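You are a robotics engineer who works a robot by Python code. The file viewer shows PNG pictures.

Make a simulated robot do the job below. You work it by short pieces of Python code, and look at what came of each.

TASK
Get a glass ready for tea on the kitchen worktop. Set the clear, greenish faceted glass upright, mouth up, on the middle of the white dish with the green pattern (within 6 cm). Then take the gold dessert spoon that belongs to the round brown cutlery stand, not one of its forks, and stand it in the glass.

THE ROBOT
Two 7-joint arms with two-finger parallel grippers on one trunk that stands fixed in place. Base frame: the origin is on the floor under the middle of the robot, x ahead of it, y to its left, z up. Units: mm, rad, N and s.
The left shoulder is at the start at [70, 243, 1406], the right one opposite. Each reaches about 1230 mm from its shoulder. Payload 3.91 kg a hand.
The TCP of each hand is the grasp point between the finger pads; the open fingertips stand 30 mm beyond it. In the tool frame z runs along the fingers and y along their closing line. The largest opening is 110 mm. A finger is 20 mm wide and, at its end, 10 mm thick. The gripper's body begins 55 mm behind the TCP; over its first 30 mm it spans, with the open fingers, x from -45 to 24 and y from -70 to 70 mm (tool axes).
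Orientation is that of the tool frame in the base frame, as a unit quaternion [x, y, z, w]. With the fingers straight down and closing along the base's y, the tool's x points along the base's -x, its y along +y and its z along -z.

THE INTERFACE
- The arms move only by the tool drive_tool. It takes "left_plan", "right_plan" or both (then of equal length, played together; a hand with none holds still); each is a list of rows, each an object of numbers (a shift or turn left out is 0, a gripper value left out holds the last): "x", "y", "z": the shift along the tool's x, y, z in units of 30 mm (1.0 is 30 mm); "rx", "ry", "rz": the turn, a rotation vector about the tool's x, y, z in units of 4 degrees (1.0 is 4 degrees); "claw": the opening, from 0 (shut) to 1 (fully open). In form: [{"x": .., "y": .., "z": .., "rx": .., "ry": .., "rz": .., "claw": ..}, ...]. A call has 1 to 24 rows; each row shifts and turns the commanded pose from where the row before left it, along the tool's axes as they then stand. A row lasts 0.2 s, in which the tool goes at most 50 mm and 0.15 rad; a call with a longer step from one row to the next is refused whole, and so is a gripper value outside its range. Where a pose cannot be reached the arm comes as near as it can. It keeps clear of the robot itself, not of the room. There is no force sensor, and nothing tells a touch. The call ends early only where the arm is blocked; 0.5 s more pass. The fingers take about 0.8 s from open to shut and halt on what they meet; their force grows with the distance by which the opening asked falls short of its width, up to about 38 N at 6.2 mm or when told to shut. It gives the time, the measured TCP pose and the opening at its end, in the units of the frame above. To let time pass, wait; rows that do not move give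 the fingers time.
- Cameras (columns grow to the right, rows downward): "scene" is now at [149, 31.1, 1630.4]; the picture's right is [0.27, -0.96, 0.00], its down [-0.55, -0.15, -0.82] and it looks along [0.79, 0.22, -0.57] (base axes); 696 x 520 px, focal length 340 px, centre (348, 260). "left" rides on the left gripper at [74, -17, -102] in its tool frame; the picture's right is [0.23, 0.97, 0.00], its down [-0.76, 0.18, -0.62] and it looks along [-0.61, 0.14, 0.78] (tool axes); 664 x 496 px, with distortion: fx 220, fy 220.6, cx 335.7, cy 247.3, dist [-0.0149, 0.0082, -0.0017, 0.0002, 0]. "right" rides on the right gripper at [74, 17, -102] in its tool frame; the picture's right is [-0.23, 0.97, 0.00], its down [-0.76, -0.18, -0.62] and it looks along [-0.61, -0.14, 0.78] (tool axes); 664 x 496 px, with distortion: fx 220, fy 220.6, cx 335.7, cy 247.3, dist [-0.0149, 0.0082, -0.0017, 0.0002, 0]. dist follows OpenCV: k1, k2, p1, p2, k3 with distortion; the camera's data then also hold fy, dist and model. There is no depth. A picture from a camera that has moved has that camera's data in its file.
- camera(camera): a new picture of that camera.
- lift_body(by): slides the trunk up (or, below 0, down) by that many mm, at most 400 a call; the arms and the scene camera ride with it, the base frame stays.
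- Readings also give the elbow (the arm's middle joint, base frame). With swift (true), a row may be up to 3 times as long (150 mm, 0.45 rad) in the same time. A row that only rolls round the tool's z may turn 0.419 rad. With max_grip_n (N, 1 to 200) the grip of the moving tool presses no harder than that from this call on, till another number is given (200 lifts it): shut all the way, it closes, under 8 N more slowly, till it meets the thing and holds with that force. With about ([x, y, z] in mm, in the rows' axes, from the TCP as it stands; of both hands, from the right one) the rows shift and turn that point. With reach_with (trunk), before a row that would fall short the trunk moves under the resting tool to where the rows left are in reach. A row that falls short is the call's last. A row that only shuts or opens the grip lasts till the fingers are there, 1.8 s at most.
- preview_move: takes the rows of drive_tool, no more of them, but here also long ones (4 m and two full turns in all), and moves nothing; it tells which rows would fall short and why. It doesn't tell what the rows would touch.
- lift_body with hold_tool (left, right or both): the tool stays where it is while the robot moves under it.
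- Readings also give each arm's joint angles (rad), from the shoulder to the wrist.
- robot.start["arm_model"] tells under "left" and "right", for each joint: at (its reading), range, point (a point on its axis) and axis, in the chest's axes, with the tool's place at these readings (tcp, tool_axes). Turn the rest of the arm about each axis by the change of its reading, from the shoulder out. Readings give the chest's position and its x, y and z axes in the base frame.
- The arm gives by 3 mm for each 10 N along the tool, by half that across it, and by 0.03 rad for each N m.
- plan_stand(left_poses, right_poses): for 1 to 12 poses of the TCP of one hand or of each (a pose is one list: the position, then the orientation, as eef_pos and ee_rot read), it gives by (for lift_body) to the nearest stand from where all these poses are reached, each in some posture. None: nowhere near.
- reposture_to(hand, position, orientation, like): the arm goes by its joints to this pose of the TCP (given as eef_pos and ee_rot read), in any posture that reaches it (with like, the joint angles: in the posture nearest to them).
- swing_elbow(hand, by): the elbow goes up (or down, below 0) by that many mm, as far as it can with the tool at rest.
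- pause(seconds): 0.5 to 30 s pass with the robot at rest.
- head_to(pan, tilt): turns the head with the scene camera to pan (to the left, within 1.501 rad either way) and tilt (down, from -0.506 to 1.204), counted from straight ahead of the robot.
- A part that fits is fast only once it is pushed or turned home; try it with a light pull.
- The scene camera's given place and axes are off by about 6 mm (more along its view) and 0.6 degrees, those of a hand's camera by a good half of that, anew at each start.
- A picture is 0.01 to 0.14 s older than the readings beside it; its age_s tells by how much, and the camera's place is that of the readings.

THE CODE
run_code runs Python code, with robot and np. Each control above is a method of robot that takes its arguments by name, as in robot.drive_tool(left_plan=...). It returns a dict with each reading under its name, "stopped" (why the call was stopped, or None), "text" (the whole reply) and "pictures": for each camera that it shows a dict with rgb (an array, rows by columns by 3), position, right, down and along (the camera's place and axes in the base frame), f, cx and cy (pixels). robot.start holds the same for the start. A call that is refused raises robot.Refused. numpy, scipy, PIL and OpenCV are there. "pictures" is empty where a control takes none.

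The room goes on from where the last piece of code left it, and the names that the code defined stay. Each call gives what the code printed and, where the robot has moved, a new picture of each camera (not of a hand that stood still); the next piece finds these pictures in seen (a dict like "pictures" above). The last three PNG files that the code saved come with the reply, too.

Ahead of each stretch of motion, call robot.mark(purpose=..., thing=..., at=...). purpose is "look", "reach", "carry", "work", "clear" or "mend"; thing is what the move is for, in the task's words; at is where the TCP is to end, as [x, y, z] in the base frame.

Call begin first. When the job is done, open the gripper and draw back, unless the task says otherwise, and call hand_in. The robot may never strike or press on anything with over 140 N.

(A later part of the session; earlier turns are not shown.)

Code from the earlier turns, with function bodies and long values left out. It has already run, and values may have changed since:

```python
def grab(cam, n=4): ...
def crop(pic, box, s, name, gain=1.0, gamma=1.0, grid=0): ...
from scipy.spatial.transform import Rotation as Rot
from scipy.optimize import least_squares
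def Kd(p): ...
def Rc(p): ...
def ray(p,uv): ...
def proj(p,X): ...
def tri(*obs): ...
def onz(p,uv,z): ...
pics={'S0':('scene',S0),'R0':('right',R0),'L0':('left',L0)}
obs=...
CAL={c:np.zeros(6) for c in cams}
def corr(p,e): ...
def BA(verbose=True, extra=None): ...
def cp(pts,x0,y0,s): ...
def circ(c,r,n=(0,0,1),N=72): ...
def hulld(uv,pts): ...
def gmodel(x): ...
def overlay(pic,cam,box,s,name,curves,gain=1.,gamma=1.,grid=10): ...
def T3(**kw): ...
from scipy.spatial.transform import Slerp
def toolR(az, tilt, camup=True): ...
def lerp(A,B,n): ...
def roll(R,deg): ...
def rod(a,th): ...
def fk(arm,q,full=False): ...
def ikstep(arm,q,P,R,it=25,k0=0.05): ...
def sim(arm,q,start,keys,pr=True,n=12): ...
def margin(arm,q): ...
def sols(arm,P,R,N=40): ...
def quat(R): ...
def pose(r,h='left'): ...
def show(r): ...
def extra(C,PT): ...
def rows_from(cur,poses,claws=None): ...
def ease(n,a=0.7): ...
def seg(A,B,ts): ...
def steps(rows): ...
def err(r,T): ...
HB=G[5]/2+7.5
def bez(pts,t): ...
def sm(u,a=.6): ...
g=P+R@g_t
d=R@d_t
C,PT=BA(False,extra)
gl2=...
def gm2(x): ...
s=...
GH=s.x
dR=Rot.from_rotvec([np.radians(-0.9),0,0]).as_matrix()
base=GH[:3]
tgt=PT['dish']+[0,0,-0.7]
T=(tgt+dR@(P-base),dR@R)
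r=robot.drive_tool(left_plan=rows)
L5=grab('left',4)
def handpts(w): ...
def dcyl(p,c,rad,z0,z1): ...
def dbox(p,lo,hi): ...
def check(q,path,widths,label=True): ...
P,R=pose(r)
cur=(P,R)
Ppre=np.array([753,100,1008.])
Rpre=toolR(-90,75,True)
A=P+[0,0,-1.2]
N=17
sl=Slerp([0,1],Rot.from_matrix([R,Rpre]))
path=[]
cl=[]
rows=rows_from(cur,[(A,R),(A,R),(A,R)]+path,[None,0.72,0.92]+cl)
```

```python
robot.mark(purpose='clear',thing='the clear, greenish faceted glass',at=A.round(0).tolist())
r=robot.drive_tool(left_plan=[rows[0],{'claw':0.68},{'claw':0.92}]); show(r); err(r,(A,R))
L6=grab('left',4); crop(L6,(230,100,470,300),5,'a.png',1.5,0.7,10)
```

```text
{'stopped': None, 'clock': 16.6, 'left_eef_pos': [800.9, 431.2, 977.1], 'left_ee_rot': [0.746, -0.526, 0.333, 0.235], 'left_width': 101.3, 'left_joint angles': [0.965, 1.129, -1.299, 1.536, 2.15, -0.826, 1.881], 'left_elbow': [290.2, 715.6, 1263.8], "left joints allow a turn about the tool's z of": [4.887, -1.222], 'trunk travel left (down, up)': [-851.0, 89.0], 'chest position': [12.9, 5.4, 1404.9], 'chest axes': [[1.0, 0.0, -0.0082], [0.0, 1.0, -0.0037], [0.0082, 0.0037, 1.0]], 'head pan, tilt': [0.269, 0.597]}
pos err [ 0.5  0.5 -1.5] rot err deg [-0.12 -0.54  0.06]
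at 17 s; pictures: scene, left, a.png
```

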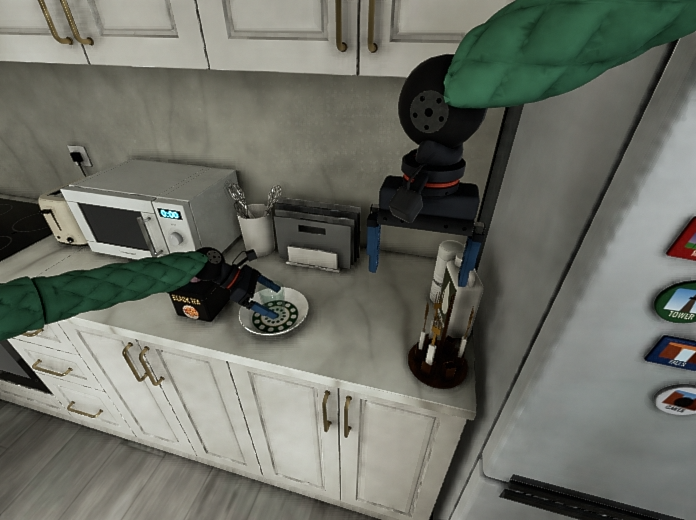

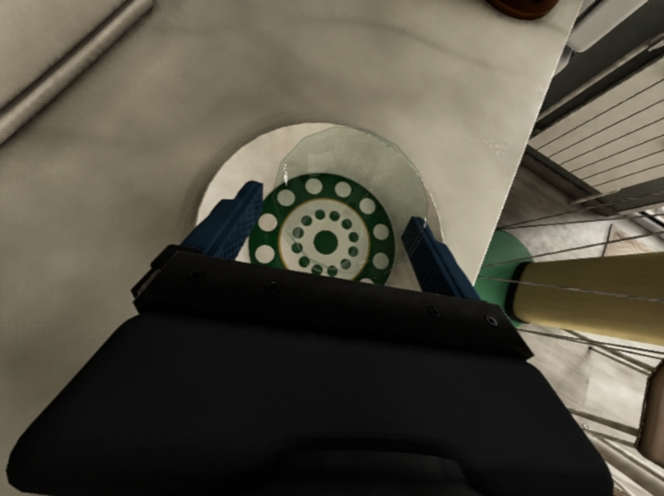

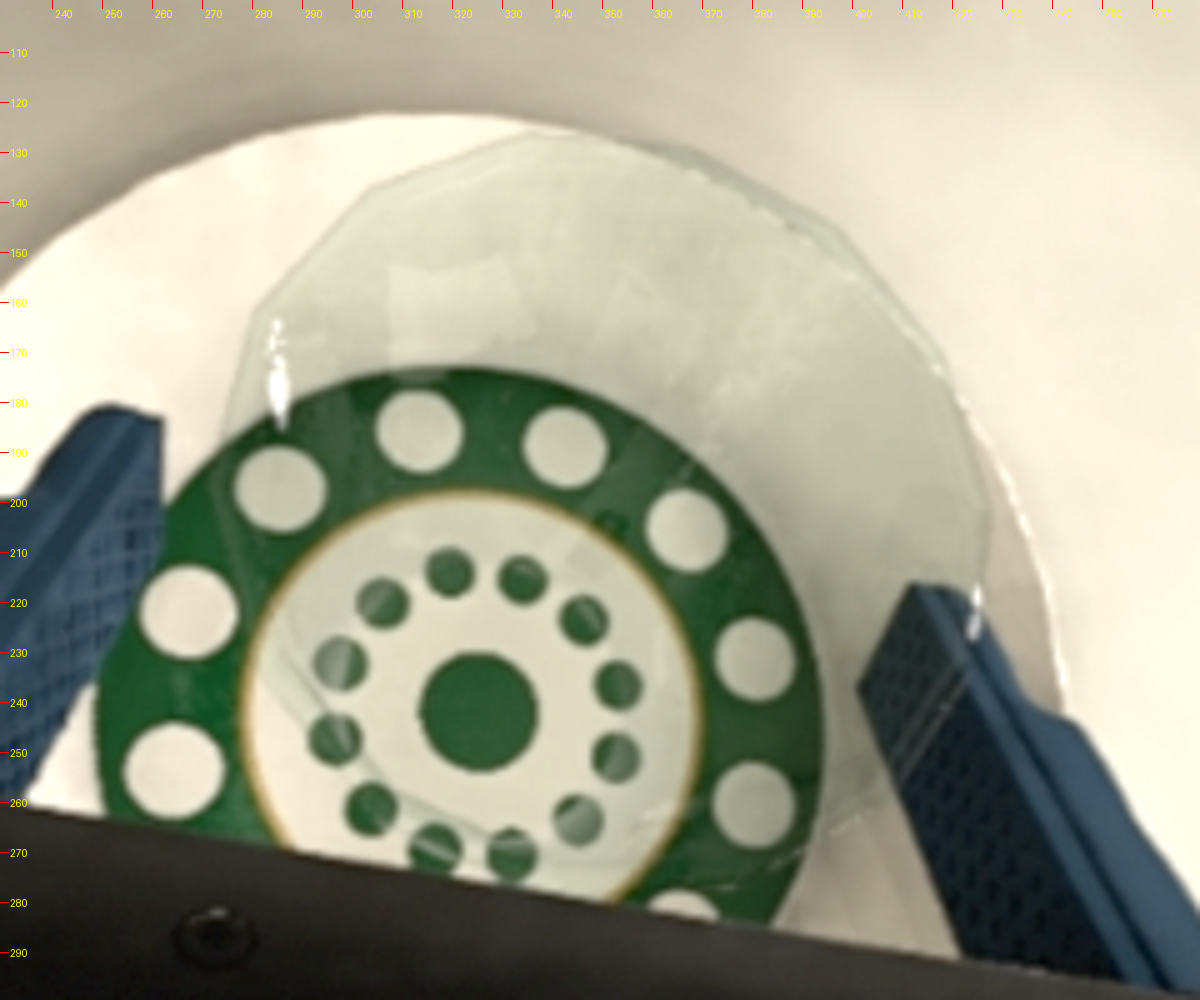

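```python
cur=pose(r)
rows=rows_from(cur,path,cl); print(steps(rows))
robot.mark(purpose='reach',thing='the gold dessert spoon',at=[753,18,974])
r=robot.drive_tool(left_plan=rows); show(r); err(r,path[-1])
L7=grab('left',6); cL7=corr(L7,CAL['left']); S7=grab('scene',6); R7=grab('right',6)
crop(L7,(230,0,450,270),4.5,'a.png',1.4,0.7,10)
crop(S7,(230,250,490,400),4.5,'b.png',1.4,0.8,10)
```

```text
(np.float64(35.0319095968233), np.float64(0.05219154806501385))
{'stopped': None, 'clock': 20.4, 'left_eef_pos': [754.7, 99.8, 1007.5], 'left_ee_rot': [0.563, -0.56, 0.43, 0.43], 'left_width': 39.4, 'left_joint angles': [0.827, 0.803, -1.176, 1.663, 2.379, -0.775, 1.66], 'left_elbow': [376.4, 606.5, 1144.4], "left joints allow a turn about the tool's z of": [4.887, -1.571], 'trunk travel left (down, up)': [-851.0, 89.0], 'chest position': [12.3, 3.0, 1404.3], 'chest axes': [[1.0, 0.0001, -0.0089], [-0.0001, 1.0, -0.002], [0.0089, 0.002, 1.0]], 'head pan, tilt': [0.269, 0.597]}
pos err [ 1.7 -0.2 -0.5] rot err deg [0.11 0.15 0.19]
at 20 s; pictures: scene, left, a.png, b.png
```

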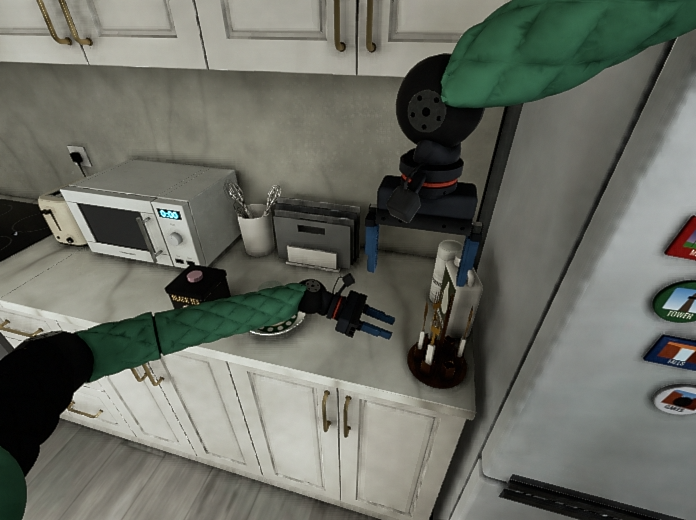

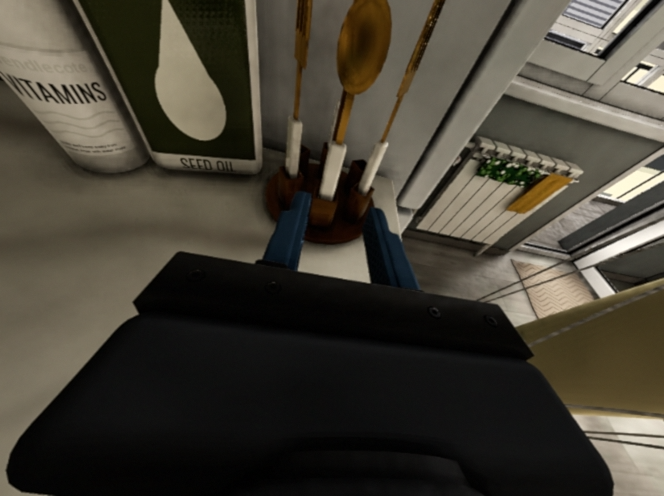

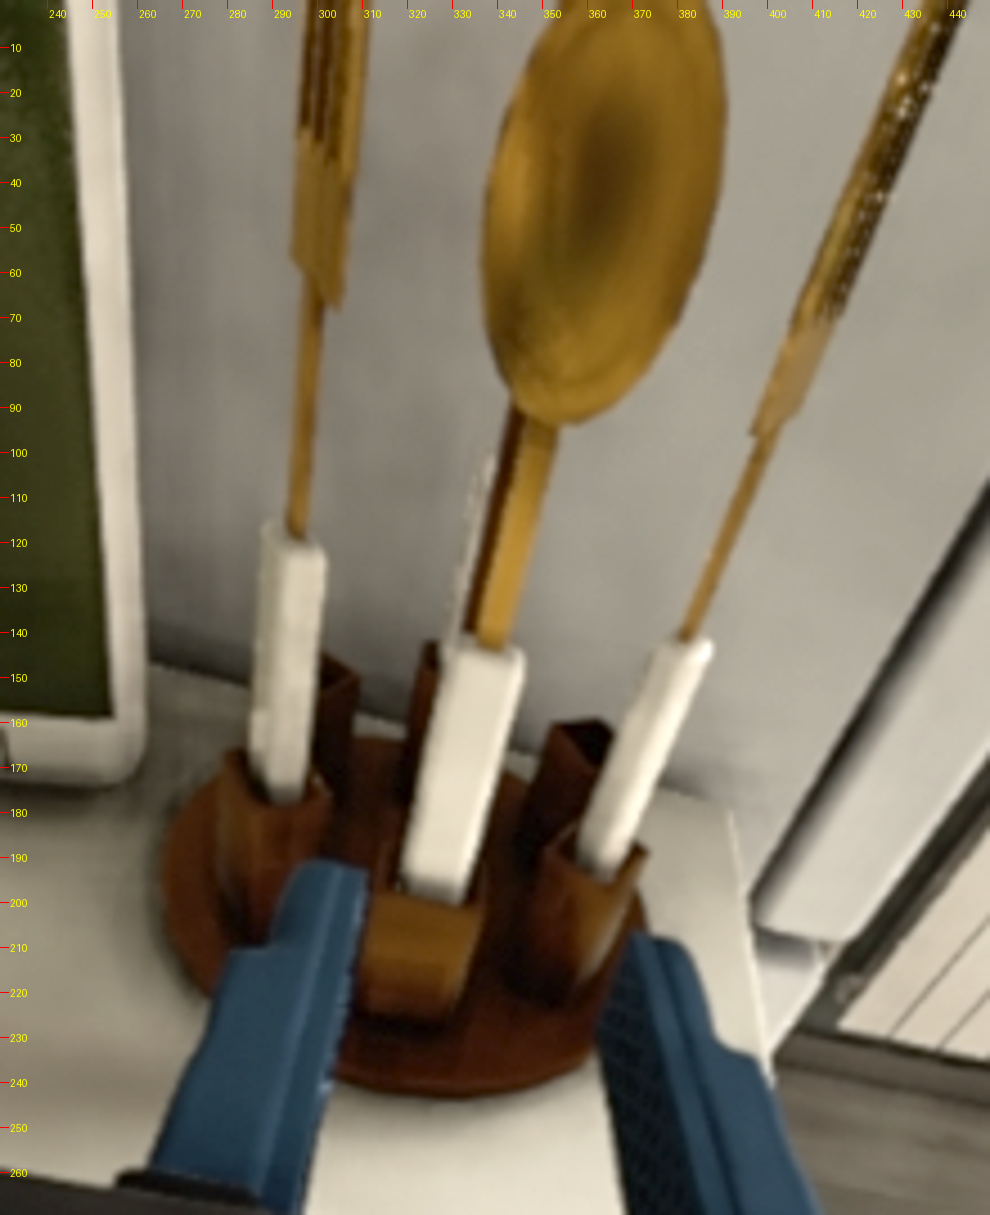

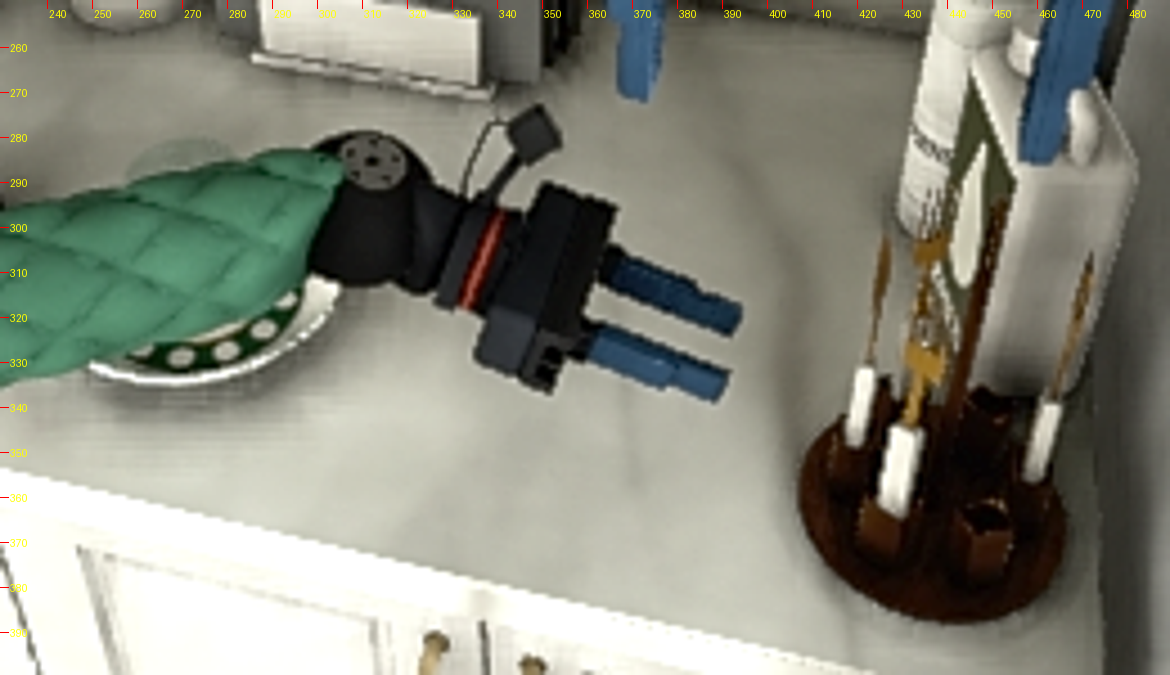

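```python
pics['L7']=('left',L7)
obs['sp_h']['L7']=tuple(cp([(489,647)],230,0,4.5)[0])
obs['ff_h']={'S0':(432,343.5),'R0':(328.7,214.5),'L0':(24,192),'L7':tuple(cp([(687,640)],230,0,4.5)[0])}
obs['bf_h']={'R0':(336.5,239.5),'L0':(50,224),'L7':tuple(cp([(296,535)],230,0,4.5)[0])}
C,PT=BA(False,extra)
for n in('dish','sp_h','sp_tip','ff_h','bf_h'): print(n,PT[n],{k:(proj(C[k],PT[n])[0]-uv).round(1).tolist() for k,uv in obs[n].items()})
def ony(p,uv,y):
    o,v=ray(p,uv); return o+v*(y-o[1])/v[1]
y0=PT['sp_h'][1]
for n,uv,dy in [('handle top L',(447,650),3),('handle top R',(524,657),3),('handle bot L',(402,880),3),('handle bot R',(465,897),3),('sock top L',(368,893),9),('sock top R',(482,908),9),('sock bot L',(355,1005),9),('sock bot R',(455,1017),9),('bowl bottom',(553,425),1),('bowl L',(483,220),1),('bowl R',(725,100),1)]:
    print(n,ony(C['L7'],cp([uv],230,0,4.5)[0],y0+dy))
crop(L7,(295,125,375,235),10,'a.png',1.5,0.6,10)
crop(S7,(402,295,450,385),12,'b.png',1.3,0.6,10)
crop(R7,(315,190,360,260),14,'c.png',1.2,0.6,10)
```

```text
dish [803.24 421.85 907.27] {'S0': [0.1, -0.0], 'R0': [-0.2, -0.0], 'L0': [-0.2, -0.3], 'L1': [0.1, -0.1], 'L2': [0.0, 0.2], 'L4': [-0.1, -0.0]}
sp_h [ 758.65   -0.96 1009.69] {'S0': [0.6, -0.4], 'R0': [-0.5, -0.3], 'L0': [0.7, 0.6], 'L7': [0.3, -0.0]}
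sp_tip [ 760.42    2.67 1097.13] {'S0': [-0.2, 0.3], 'R0': [-0.3, -0.5], 'L0': [-0.1, 1.1]}
ff_h [ 718.11  -23.92 1010.45] {'S0': [-0.1, 0.3], 'R0': [-0.3, -1.4], 'L0': [0.7, 0.1], 'L7': [-0.0, -0.7]}
bf_h [ 799.2   -21.62 1010.11] {'R0': [0.5, 0.3], 'L0': [-1.0, 0.2], 'L7': [-0.1, 0.4]}
handle top L [ 766.54    2.04 1008.56]
handle top R [ 752.35    2.04 1011.05]
handle bot L [765.45   2.04 952.52]
handle bot R [750.32   2.04 951.75]
sock top L [772.49   8.04 951.76]
sock top R [746.58   8.04 954.87]
sock bot L [770.46   8.04 913.99]
sock bot R [744.78   8.04 917.3 ]
bowl bottom [ 757.73    0.04 1047.6 ]
bowl L [ 774.2     0.04 1068.67]
bowl R [ 746.77    0.04 1087.32]
at 20 s; pictures: a.png, b.png, c.png
```

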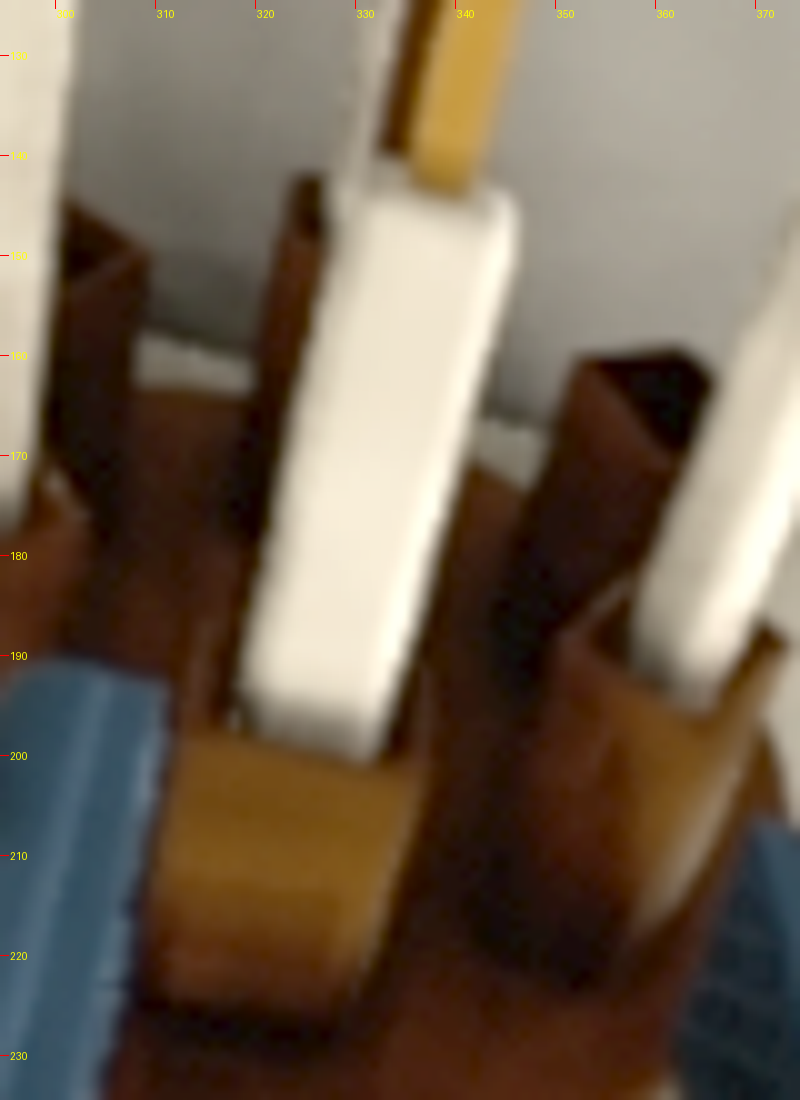

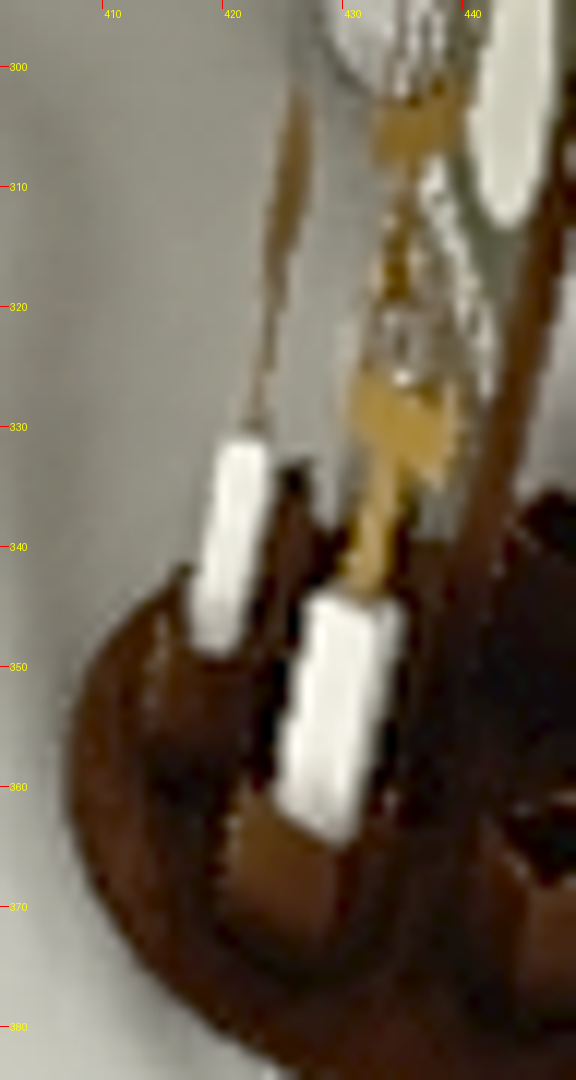

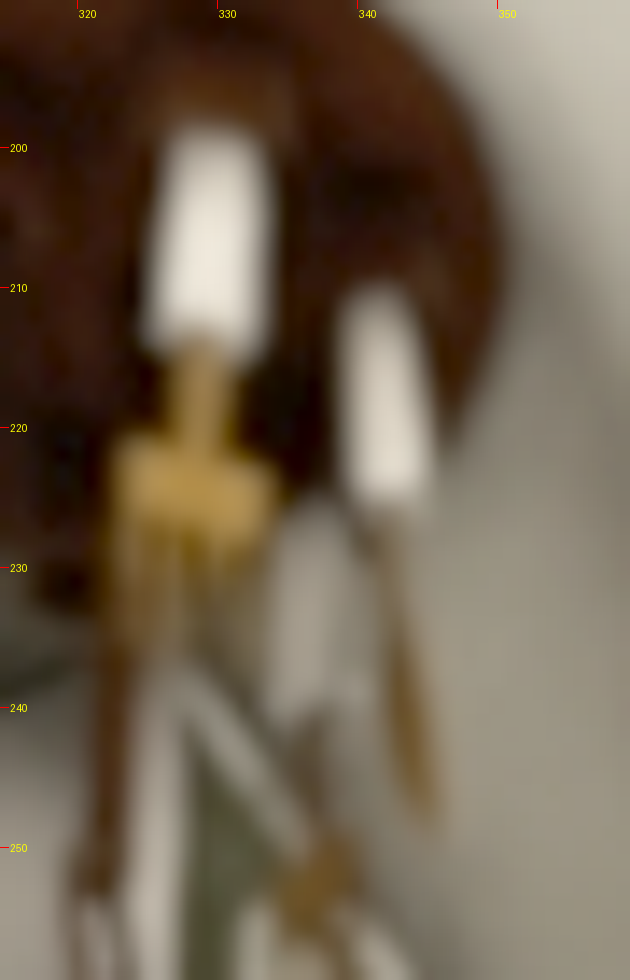

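```python
cur=pose(r); Rs=toolR(-88.5,82,True); SP=np.array([758.2,-1,971.5]); Ps=SP-15*Rs[:,2]
N=7; sl=Slerp([0,1],Rot.from_matrix([cur[1],Rs])); path=[]; cl=[]
for t in np.linspace(0,1,N+1)[1:]:
    path.append((bez([cur[0],Ps-Rs[:,2]*55,Ps],sm(t,.5)),sl(sm(t/.75)).as_matrix())); cl.append(0.29)
check(np.array(r['left_joint angles']),path,np.array(cl)*110)
rows=rows_from(cur,path,cl); print(steps(rows))
pv=robot.preview_move(left_plan=rows); print(pv['text'])
if 'every row is in reach' in pv['text']:
    r=robot.drive_tool(left_plan=rows); show(r); err(r,path[-1])
    L8=grab('left',6); cL8=corr(L8,CAL['left']); S8=grab('scene',6); R8=grab('right',6)
    crop(L8,(260,20,420,290),4.5,'a.png',1.4,0.7,10)
    crop(S8,(370,290,470,395),10,'b.png',1.4,0.7,10)
    crop(R8,(300,170,420,270),9,'c.png',1.4,0.7,10)
```

```text
0 [ 755.   93. 1002.] glass 64 dish 73 tin 173 top 71 pole 100 forks 75 [ 0.76  0.76 -1.09  1.62  2.33 -0.82  1.67] 0.000
1 [756.  83. 996.] glass 68 dish 66 tin 181 top 63 pole 91 forks 65 [ 0.7   0.72 -1.02  1.6   2.29 -0.84  1.68] 0.000
2 [756.  70. 989.] glass 76 dish 61 tin 193 top 54 pole 78 forks 52 [ 0.65  0.68 -0.96  1.59  2.26 -0.85  1.68] 0.000
3 [757.  55. 983.] glass 88 dish 59 tin 207 top 46 pole 63 forks 38 [ 0.61  0.63 -0.9   1.58  2.23 -0.86  1.68] 0.000
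4 [757.  39. 978.] glass 100 dish 63 tin 222 top 41 pole 48 forks 23 [ 0.58  0.59 -0.86  1.56  2.19 -0.87  1.69] 0.000
5 [758.  24. 975.] glass 112 dish 69 tin 234 top 37 pole 34 forks 10 [ 0.57  0.56 -0.84  1.56  2.15 -0.88  1.71] 0.000
6 [758.  14. 974.] glass 121 dish 75 tin 243 top 36 pole 24 forks 2 [ 0.56  0.53 -0.82  1.55  2.11 -0.89  1.73] 0.000
(np.float64(16.552395264734344), np.float64(0.030947694025716923))
every row is in reach
{'stopped': None, 'clock': 22.1, 'left_eef_pos': [756.1, 10.3, 972.6], 'left_ee_rot': [0.543, -0.525, 0.469, 0.458], 'left_width': 32.3, 'left_joint angles': [0.742, 0.648, -1.138, 1.585, 2.417, -0.709, 1.56], 'left_elbow': [387.3, 541.9, 1086.7], "left joints allow a turn about the tool's z of": [4.887, -1.745], 'trunk travel left (down, up)': [-851.0, 89.0], 'chest position': [12.4, 2.1, 1406.0], 'chest axes': [[1.0, 0.0001, -0.0088], [-0.0001, 1.0, -0.0014], [0.0088, 0.0014, 1.0]], 'head pan, tilt': [0.269, 0.597]}
pos err [-1.71 -3.55 -0.99] rot err deg [0.08 0.29 0.19]
at 22 s; pictures: scene, left, a.png, b.png, c.png
```

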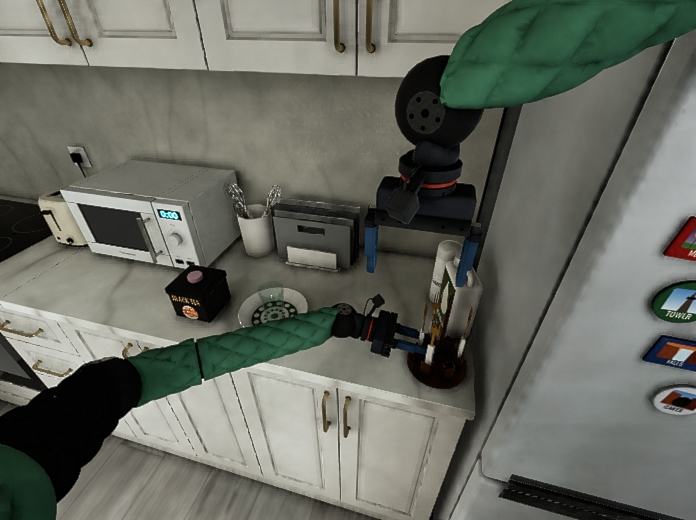

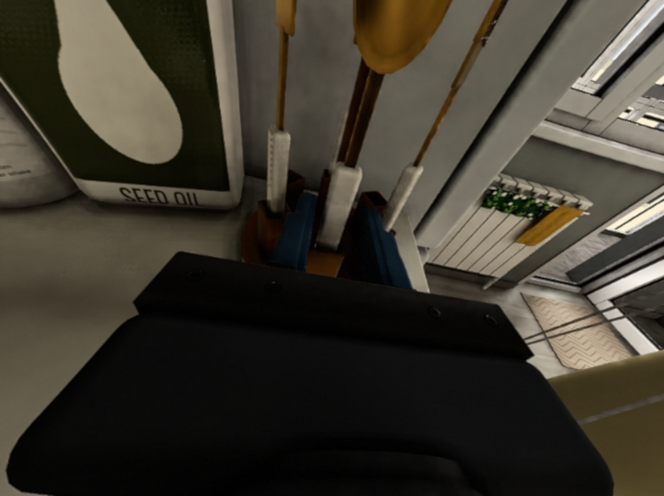

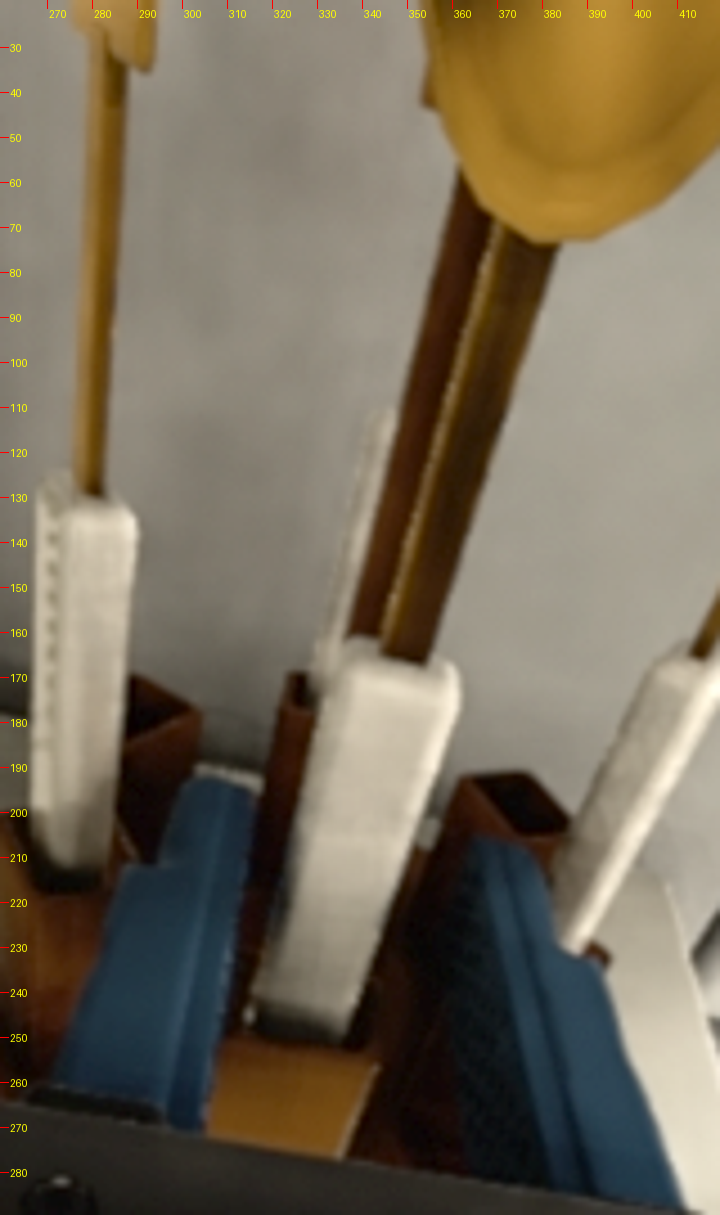

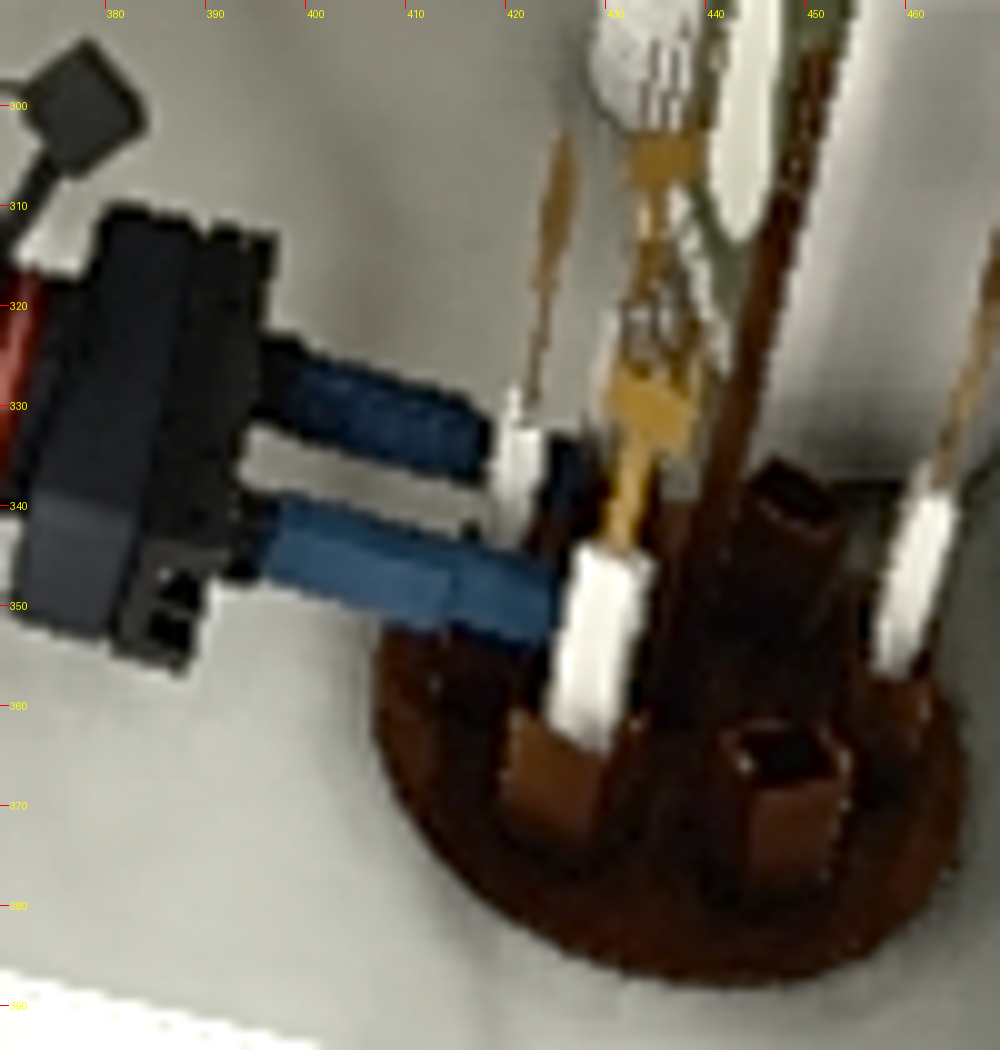

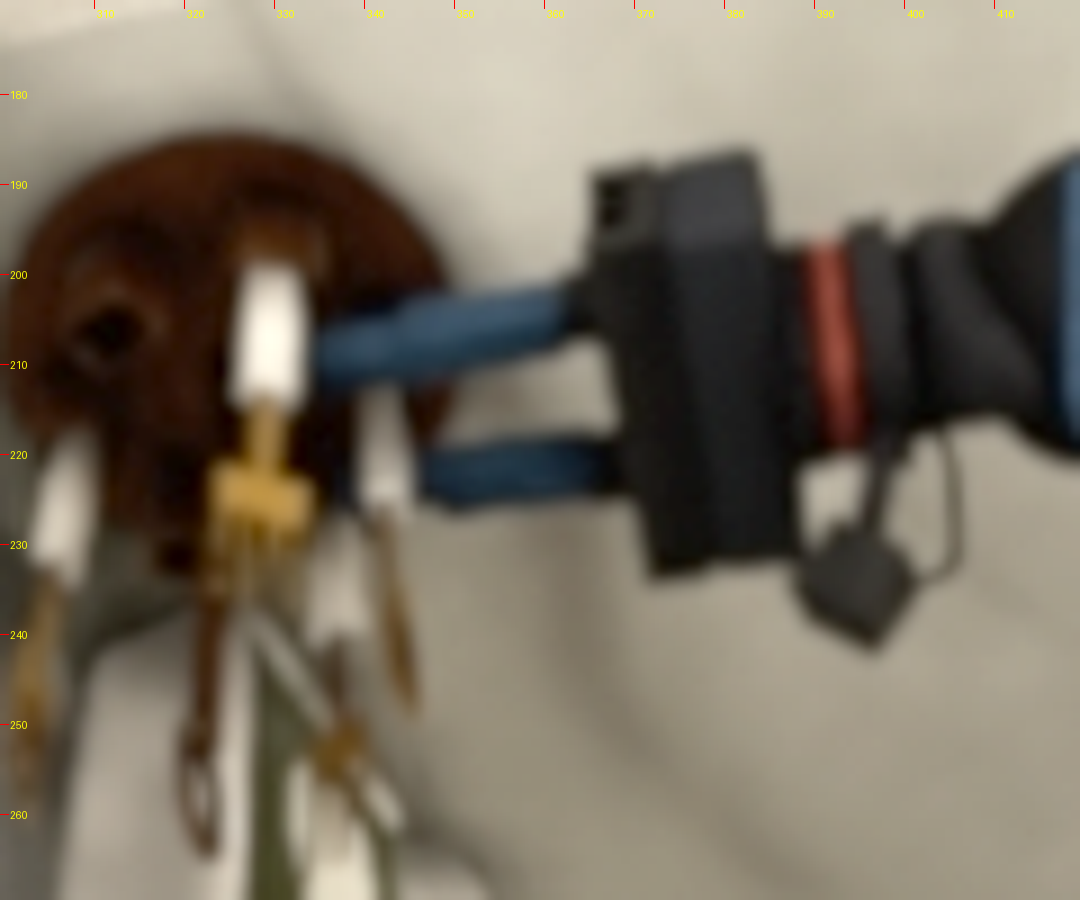

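```python
pics['L8']=('left',L8)
obs['sp_h']['L8']=tuple(cp([(405,657)],260,20,4.5)[0]); obs['ff_h']['L8']=tuple(cp([(700,655)],260,20,4.5)[0]); obs['bf_h']['L8']=tuple(cp([(88,493)],260,20,4.5)[0])
obs['sp_b']={'L7':tuple(cp([(553,425)],230,0,4.5)[0]),'L8':tuple(cp([(565,241)],260,20,4.5)[0])}
C,PT=BA(False,extra)
for n in('dish','sp_h','sp_b','sp_tip','ff_h','bf_h'): print(n,PT[n],{k:(proj(C[k],PT[n])[0]-uv).round(1).tolist() for k,uv in obs[n].items()})
P,R=pose(r); y0=PT['sp_h'][1]
for n,uv,dy in [('handle top L',(338,668),2),('handle top R',(460,690),2),('handle mid L',(285,880),2),('handle mid R',(398,900),2),('handle bot L',(252,990),2),('handle bot R',(358,1010),2),('sock top R',(378,1058),9)]:
    X=ony(C['L8'],cp([uv],260,20,4.5)[0],y0+dy); print(n,X,R.T@(X-P))
print('finger tip inner corners', [R.T@(ony(C['L8'],cp([uv],260,20,4.5)[0],(P+R@[10,0,30])[1])-P) for uv in [(255,790),(478,838)]])
```

```text
dish [803.35 421.72 907.11] {'S0': [0.1, -0.0], 'R0': [-0.2, -0.0], 'L0': [-0.2, -0.3], 'L1': [0.0, -0.1], 'L2': [0.0, 0.2], 'L4': [-0.1, -0.0]}
sp_h [ 759.11   -1.67 1009.62] {'S0': [0.6, -0.5], 'R0': [-0.5, -0.2], 'L0': [0.6, 0.7], 'L7': [0.0, -0.5], 'L8': [0.2, 0.3]}
sp_b [ 757.63    5.38 1049.28] {'L7': [0.9, 0.4], 'L8': [-0.4, -0.2]}
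sp_tip [ 760.78    2.06 1097.02] {'S0': [-0.2, 0.3], 'R0': [-0.3, -0.5], 'L0': [-0.1, 1.1]}
ff_h [ 718.46  -24.8  1009.88] {'S0': [-0.0, 0.4], 'R0': [-0.4, -1.4], 'L0': [0.8, 0.1], 'L7': [-0.5, -0.6], 'L8': [0.3, -0.0]}
bf_h [ 799.62  -22.19 1009.84] {'R0': [0.5, 0.2], 'L0': [-1.0, 0.2], 'L7': [-0.2, 0.4], 'L8': [0.1, 0.0]}
handle top L [ 766.3     0.33 1007.46] [36.01 -9.73  5.25]
handle top R [ 752.44    0.33 1008.62] [37.03  4.13  4.69]
handle mid L [766.19   0.33 976.83] [ 5.68 -9.77  9.56]
handle mid R [750.83   0.33 977.87] [6.57 5.59 8.97]
handle bot L [766.9    0.33 955.4 ] [-15.53 -10.59  12.59]
handle bot R [750.79   0.33 956.03] [-15.05   5.52  12.05]
sock top R [746.89   7.33 954.14] [-17.94   9.2    5.27]
finger tip inner corners [array([  7.19, -15.61,  30.86]), array([ 8.  , 18.76, 29.73])]
at 22 s; pictures: none, as the robot has not moved
```

```python
r=robot.drive_tool(left_plan=[{'y':-3.0/30,'z':-2.5/30,'claw':0.22},{'claw':0.0}],max_grip_n=22); show(r)
L9=grab('left',6); cL9=corr(L9,CAL['left']); S9=grab('scene',4)
crop(L9,(260,20,420,290),4.5,'a.png',1.4,0.7,10)
crop(S9,(370,290,470,395),10,'b.png',1.4,0.7,10)
```

```text
{'stopped': None, 'clock': 23.7, 'left_eef_pos': [758.5, 15.3, 973.0], 'left_ee_rot': [0.543, -0.526, 0.468, 0.458], 'left_width': 14.5, 'left_joint angles': [0.744, 0.648, -1.133, 1.58, 2.417, -0.716, 1.562], 'left_elbow': [387.2, 542.5, 1085.2], "left joints allow a turn about the tool's z of": [4.887, -1.745], 'trunk travel left (down, up)': [-851.0, 89.0], 'chest position': [12.3, 2.3, 1406.0], 'chest axes': [[1.0, 0.0, -0.0088], [0.0, 1.0, -0.0016], [0.0088, 0.0016, 1.0]], 'head pan, tilt': [0.269, 0.597]}
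at 24 s; pictures: scene, left, a.png, b.png
```

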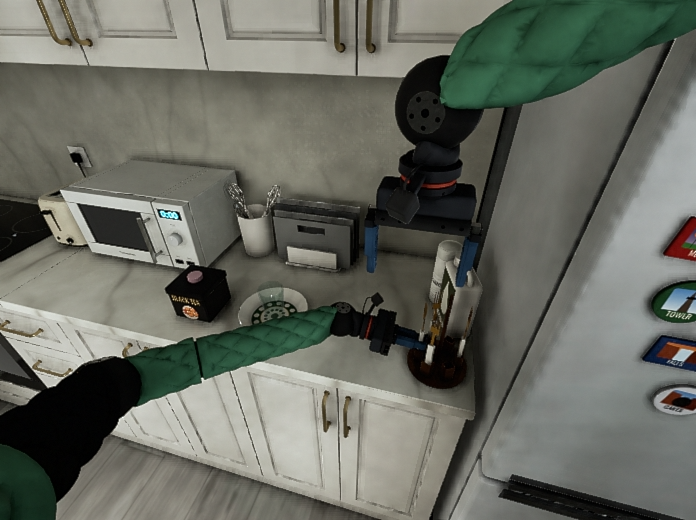

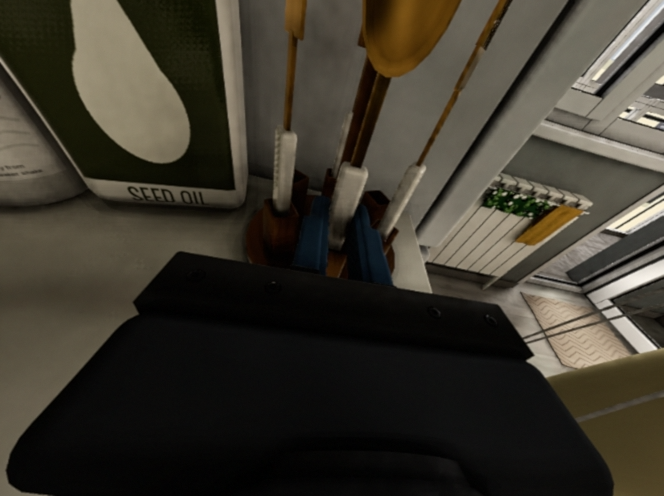

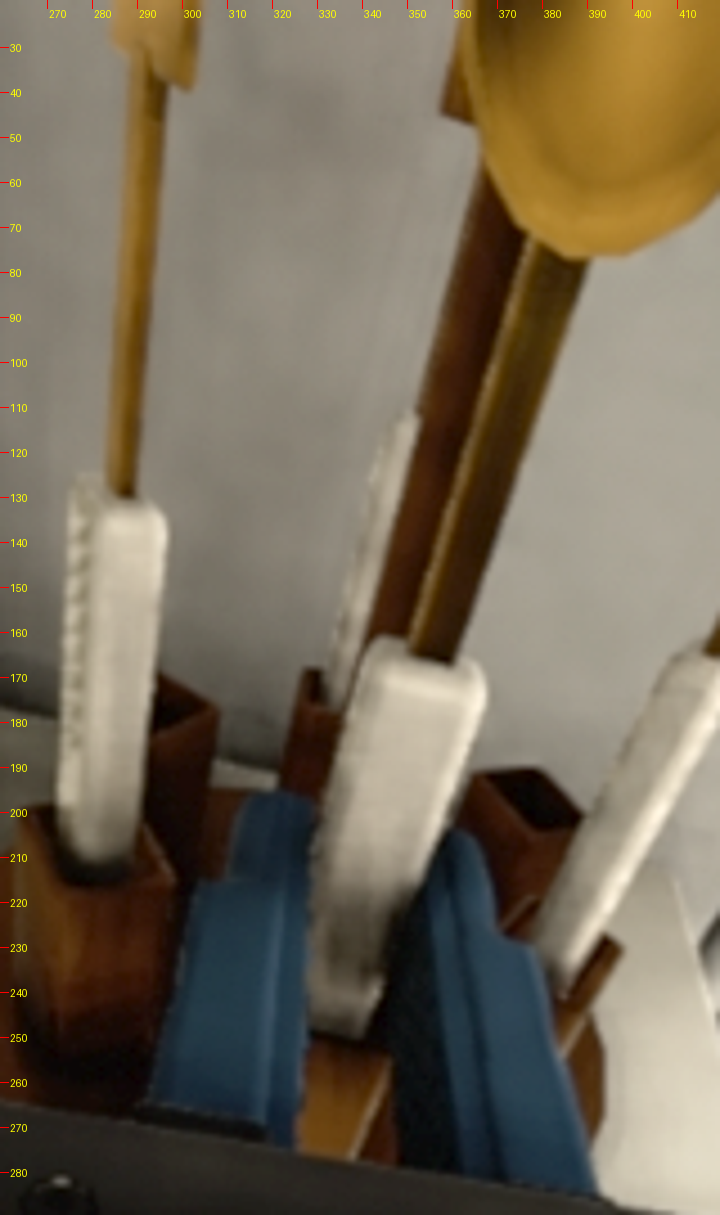

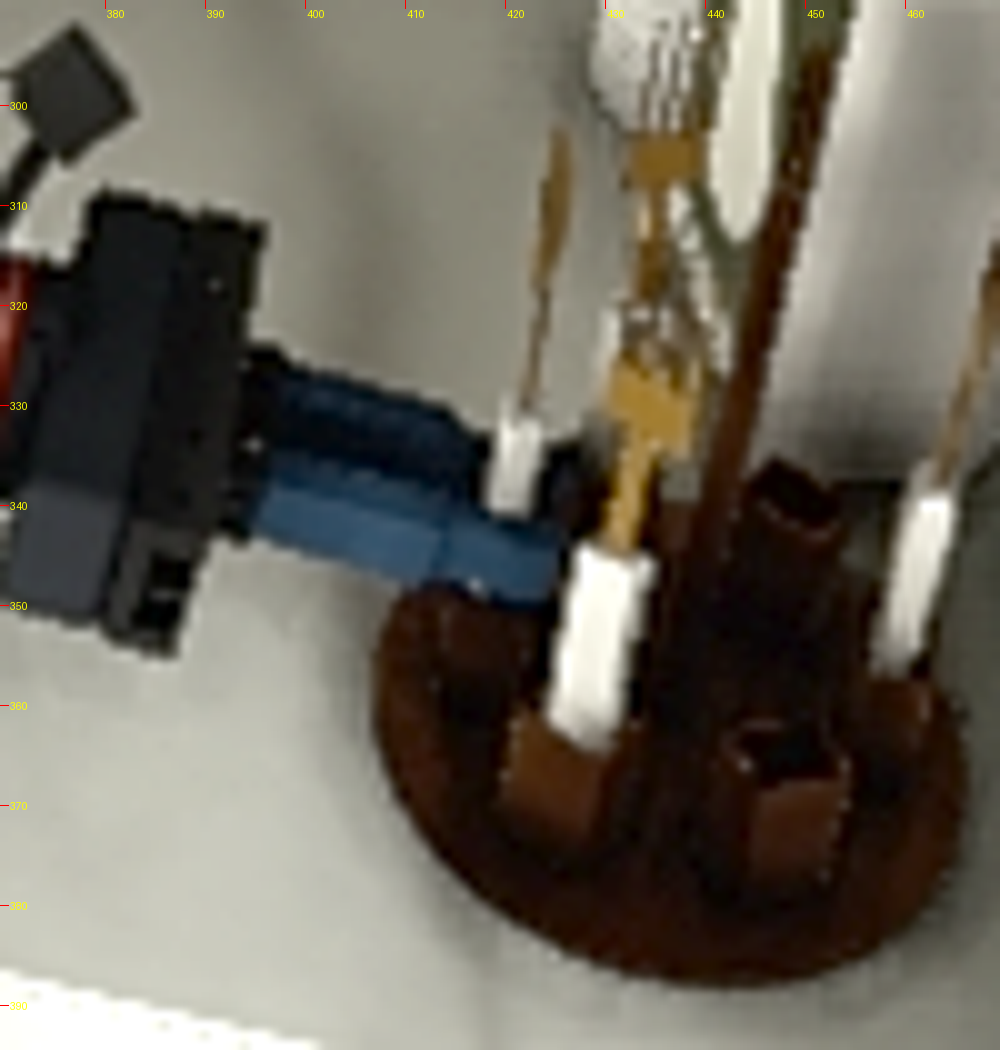

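```python
P,R=pose(r); cur=(P,R)
tip_t=R.T@(np.array([760.0,2.5,1097.])-P); ht_t=R.T@(np.array([759.,-1.,1009.6])-P); bot_t=R.T@(np.array([758.5,-3,914.])-P)
print(tip_t,ht_t,bot_t)
GC=np.array([802.5,421.5]); ZF=916.5; ZR=1012.
s_t=(tip_t-bot_t); s_t[1]=0; s_t/=np.linalg.norm(s_t); alpha=np.degrees(np.arctan2(-s_t[2],s_t[0])); print('alpha',alpha)
def spoonpose(az,lam,u,ztip):
    Rf=toolR(az,90-(lam-alpha),False); h=np.array([np.cos(np.radians(az)),np.sin(np.radians(az))])
    tp=tip_t.copy(); tp[1]=0
    return np.r_[GC+u*h,ztip]-Rf@tp,Rf
robot.mark(purpose='carry',thing='the gold dessert spoon',at=spoonpose(-45,21,-14,ZF)[0].round(0).tolist())
T=(P+[0,1.5,60],R)
rows=rows_from(cur,seg(cur,T,[.1,.28,.52,.78,1.0]))
r=robot.drive_tool(left_plan=rows); show(r); err(r,T)
L10=grab('left',6); cL10=corr(L10,CAL['left']); S10=grab('scene',6); R10=grab('right',6)
crop(L10,(260,20,420,290),4.5,'a.png',1.4,0.7,10)
crop(S10,(370,270,480,395),9,'b.png',1.4,0.7,10)
crop(R10,(290,170,420,300),8,'c.png',1.4,0.7,10)
```

```text
[124.57  -0.52  -4.99] [38.55  0.13 10.92] [-55.79   0.2   26.53]
alpha 9.911690490488962
{'stopped': None, 'clock': 25.1, 'left_eef_pos': [760.0, 17.9, 1033.7], 'left_ee_rot': [0.543, -0.526, 0.468, 0.458], 'left_width': 14.5, 'left_joint angles': [0.813, 0.691, -1.148, 1.665, 2.409, -0.681, 1.662], 'left_elbow': [402.1, 562.9, 1114.4], "left joints allow a turn about the tool's z of": [4.887, -1.571], 'trunk travel left (down, up)': [-851.0, 89.0], 'chest position': [11.7, 1.5, 1404.4], 'chest axes': [[1.0, 0.0, -0.0087], [0.0, 1.0, -0.0017], [0.0087, 0.0017, 1.0]], 'head pan, tilt': [0.269, 0.597]}
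pos err [1.5 1.1 0.7] rot err deg [0. 0. 0.]
at 25 s; pictures: scene, left, a.png, b.png, c.png
```

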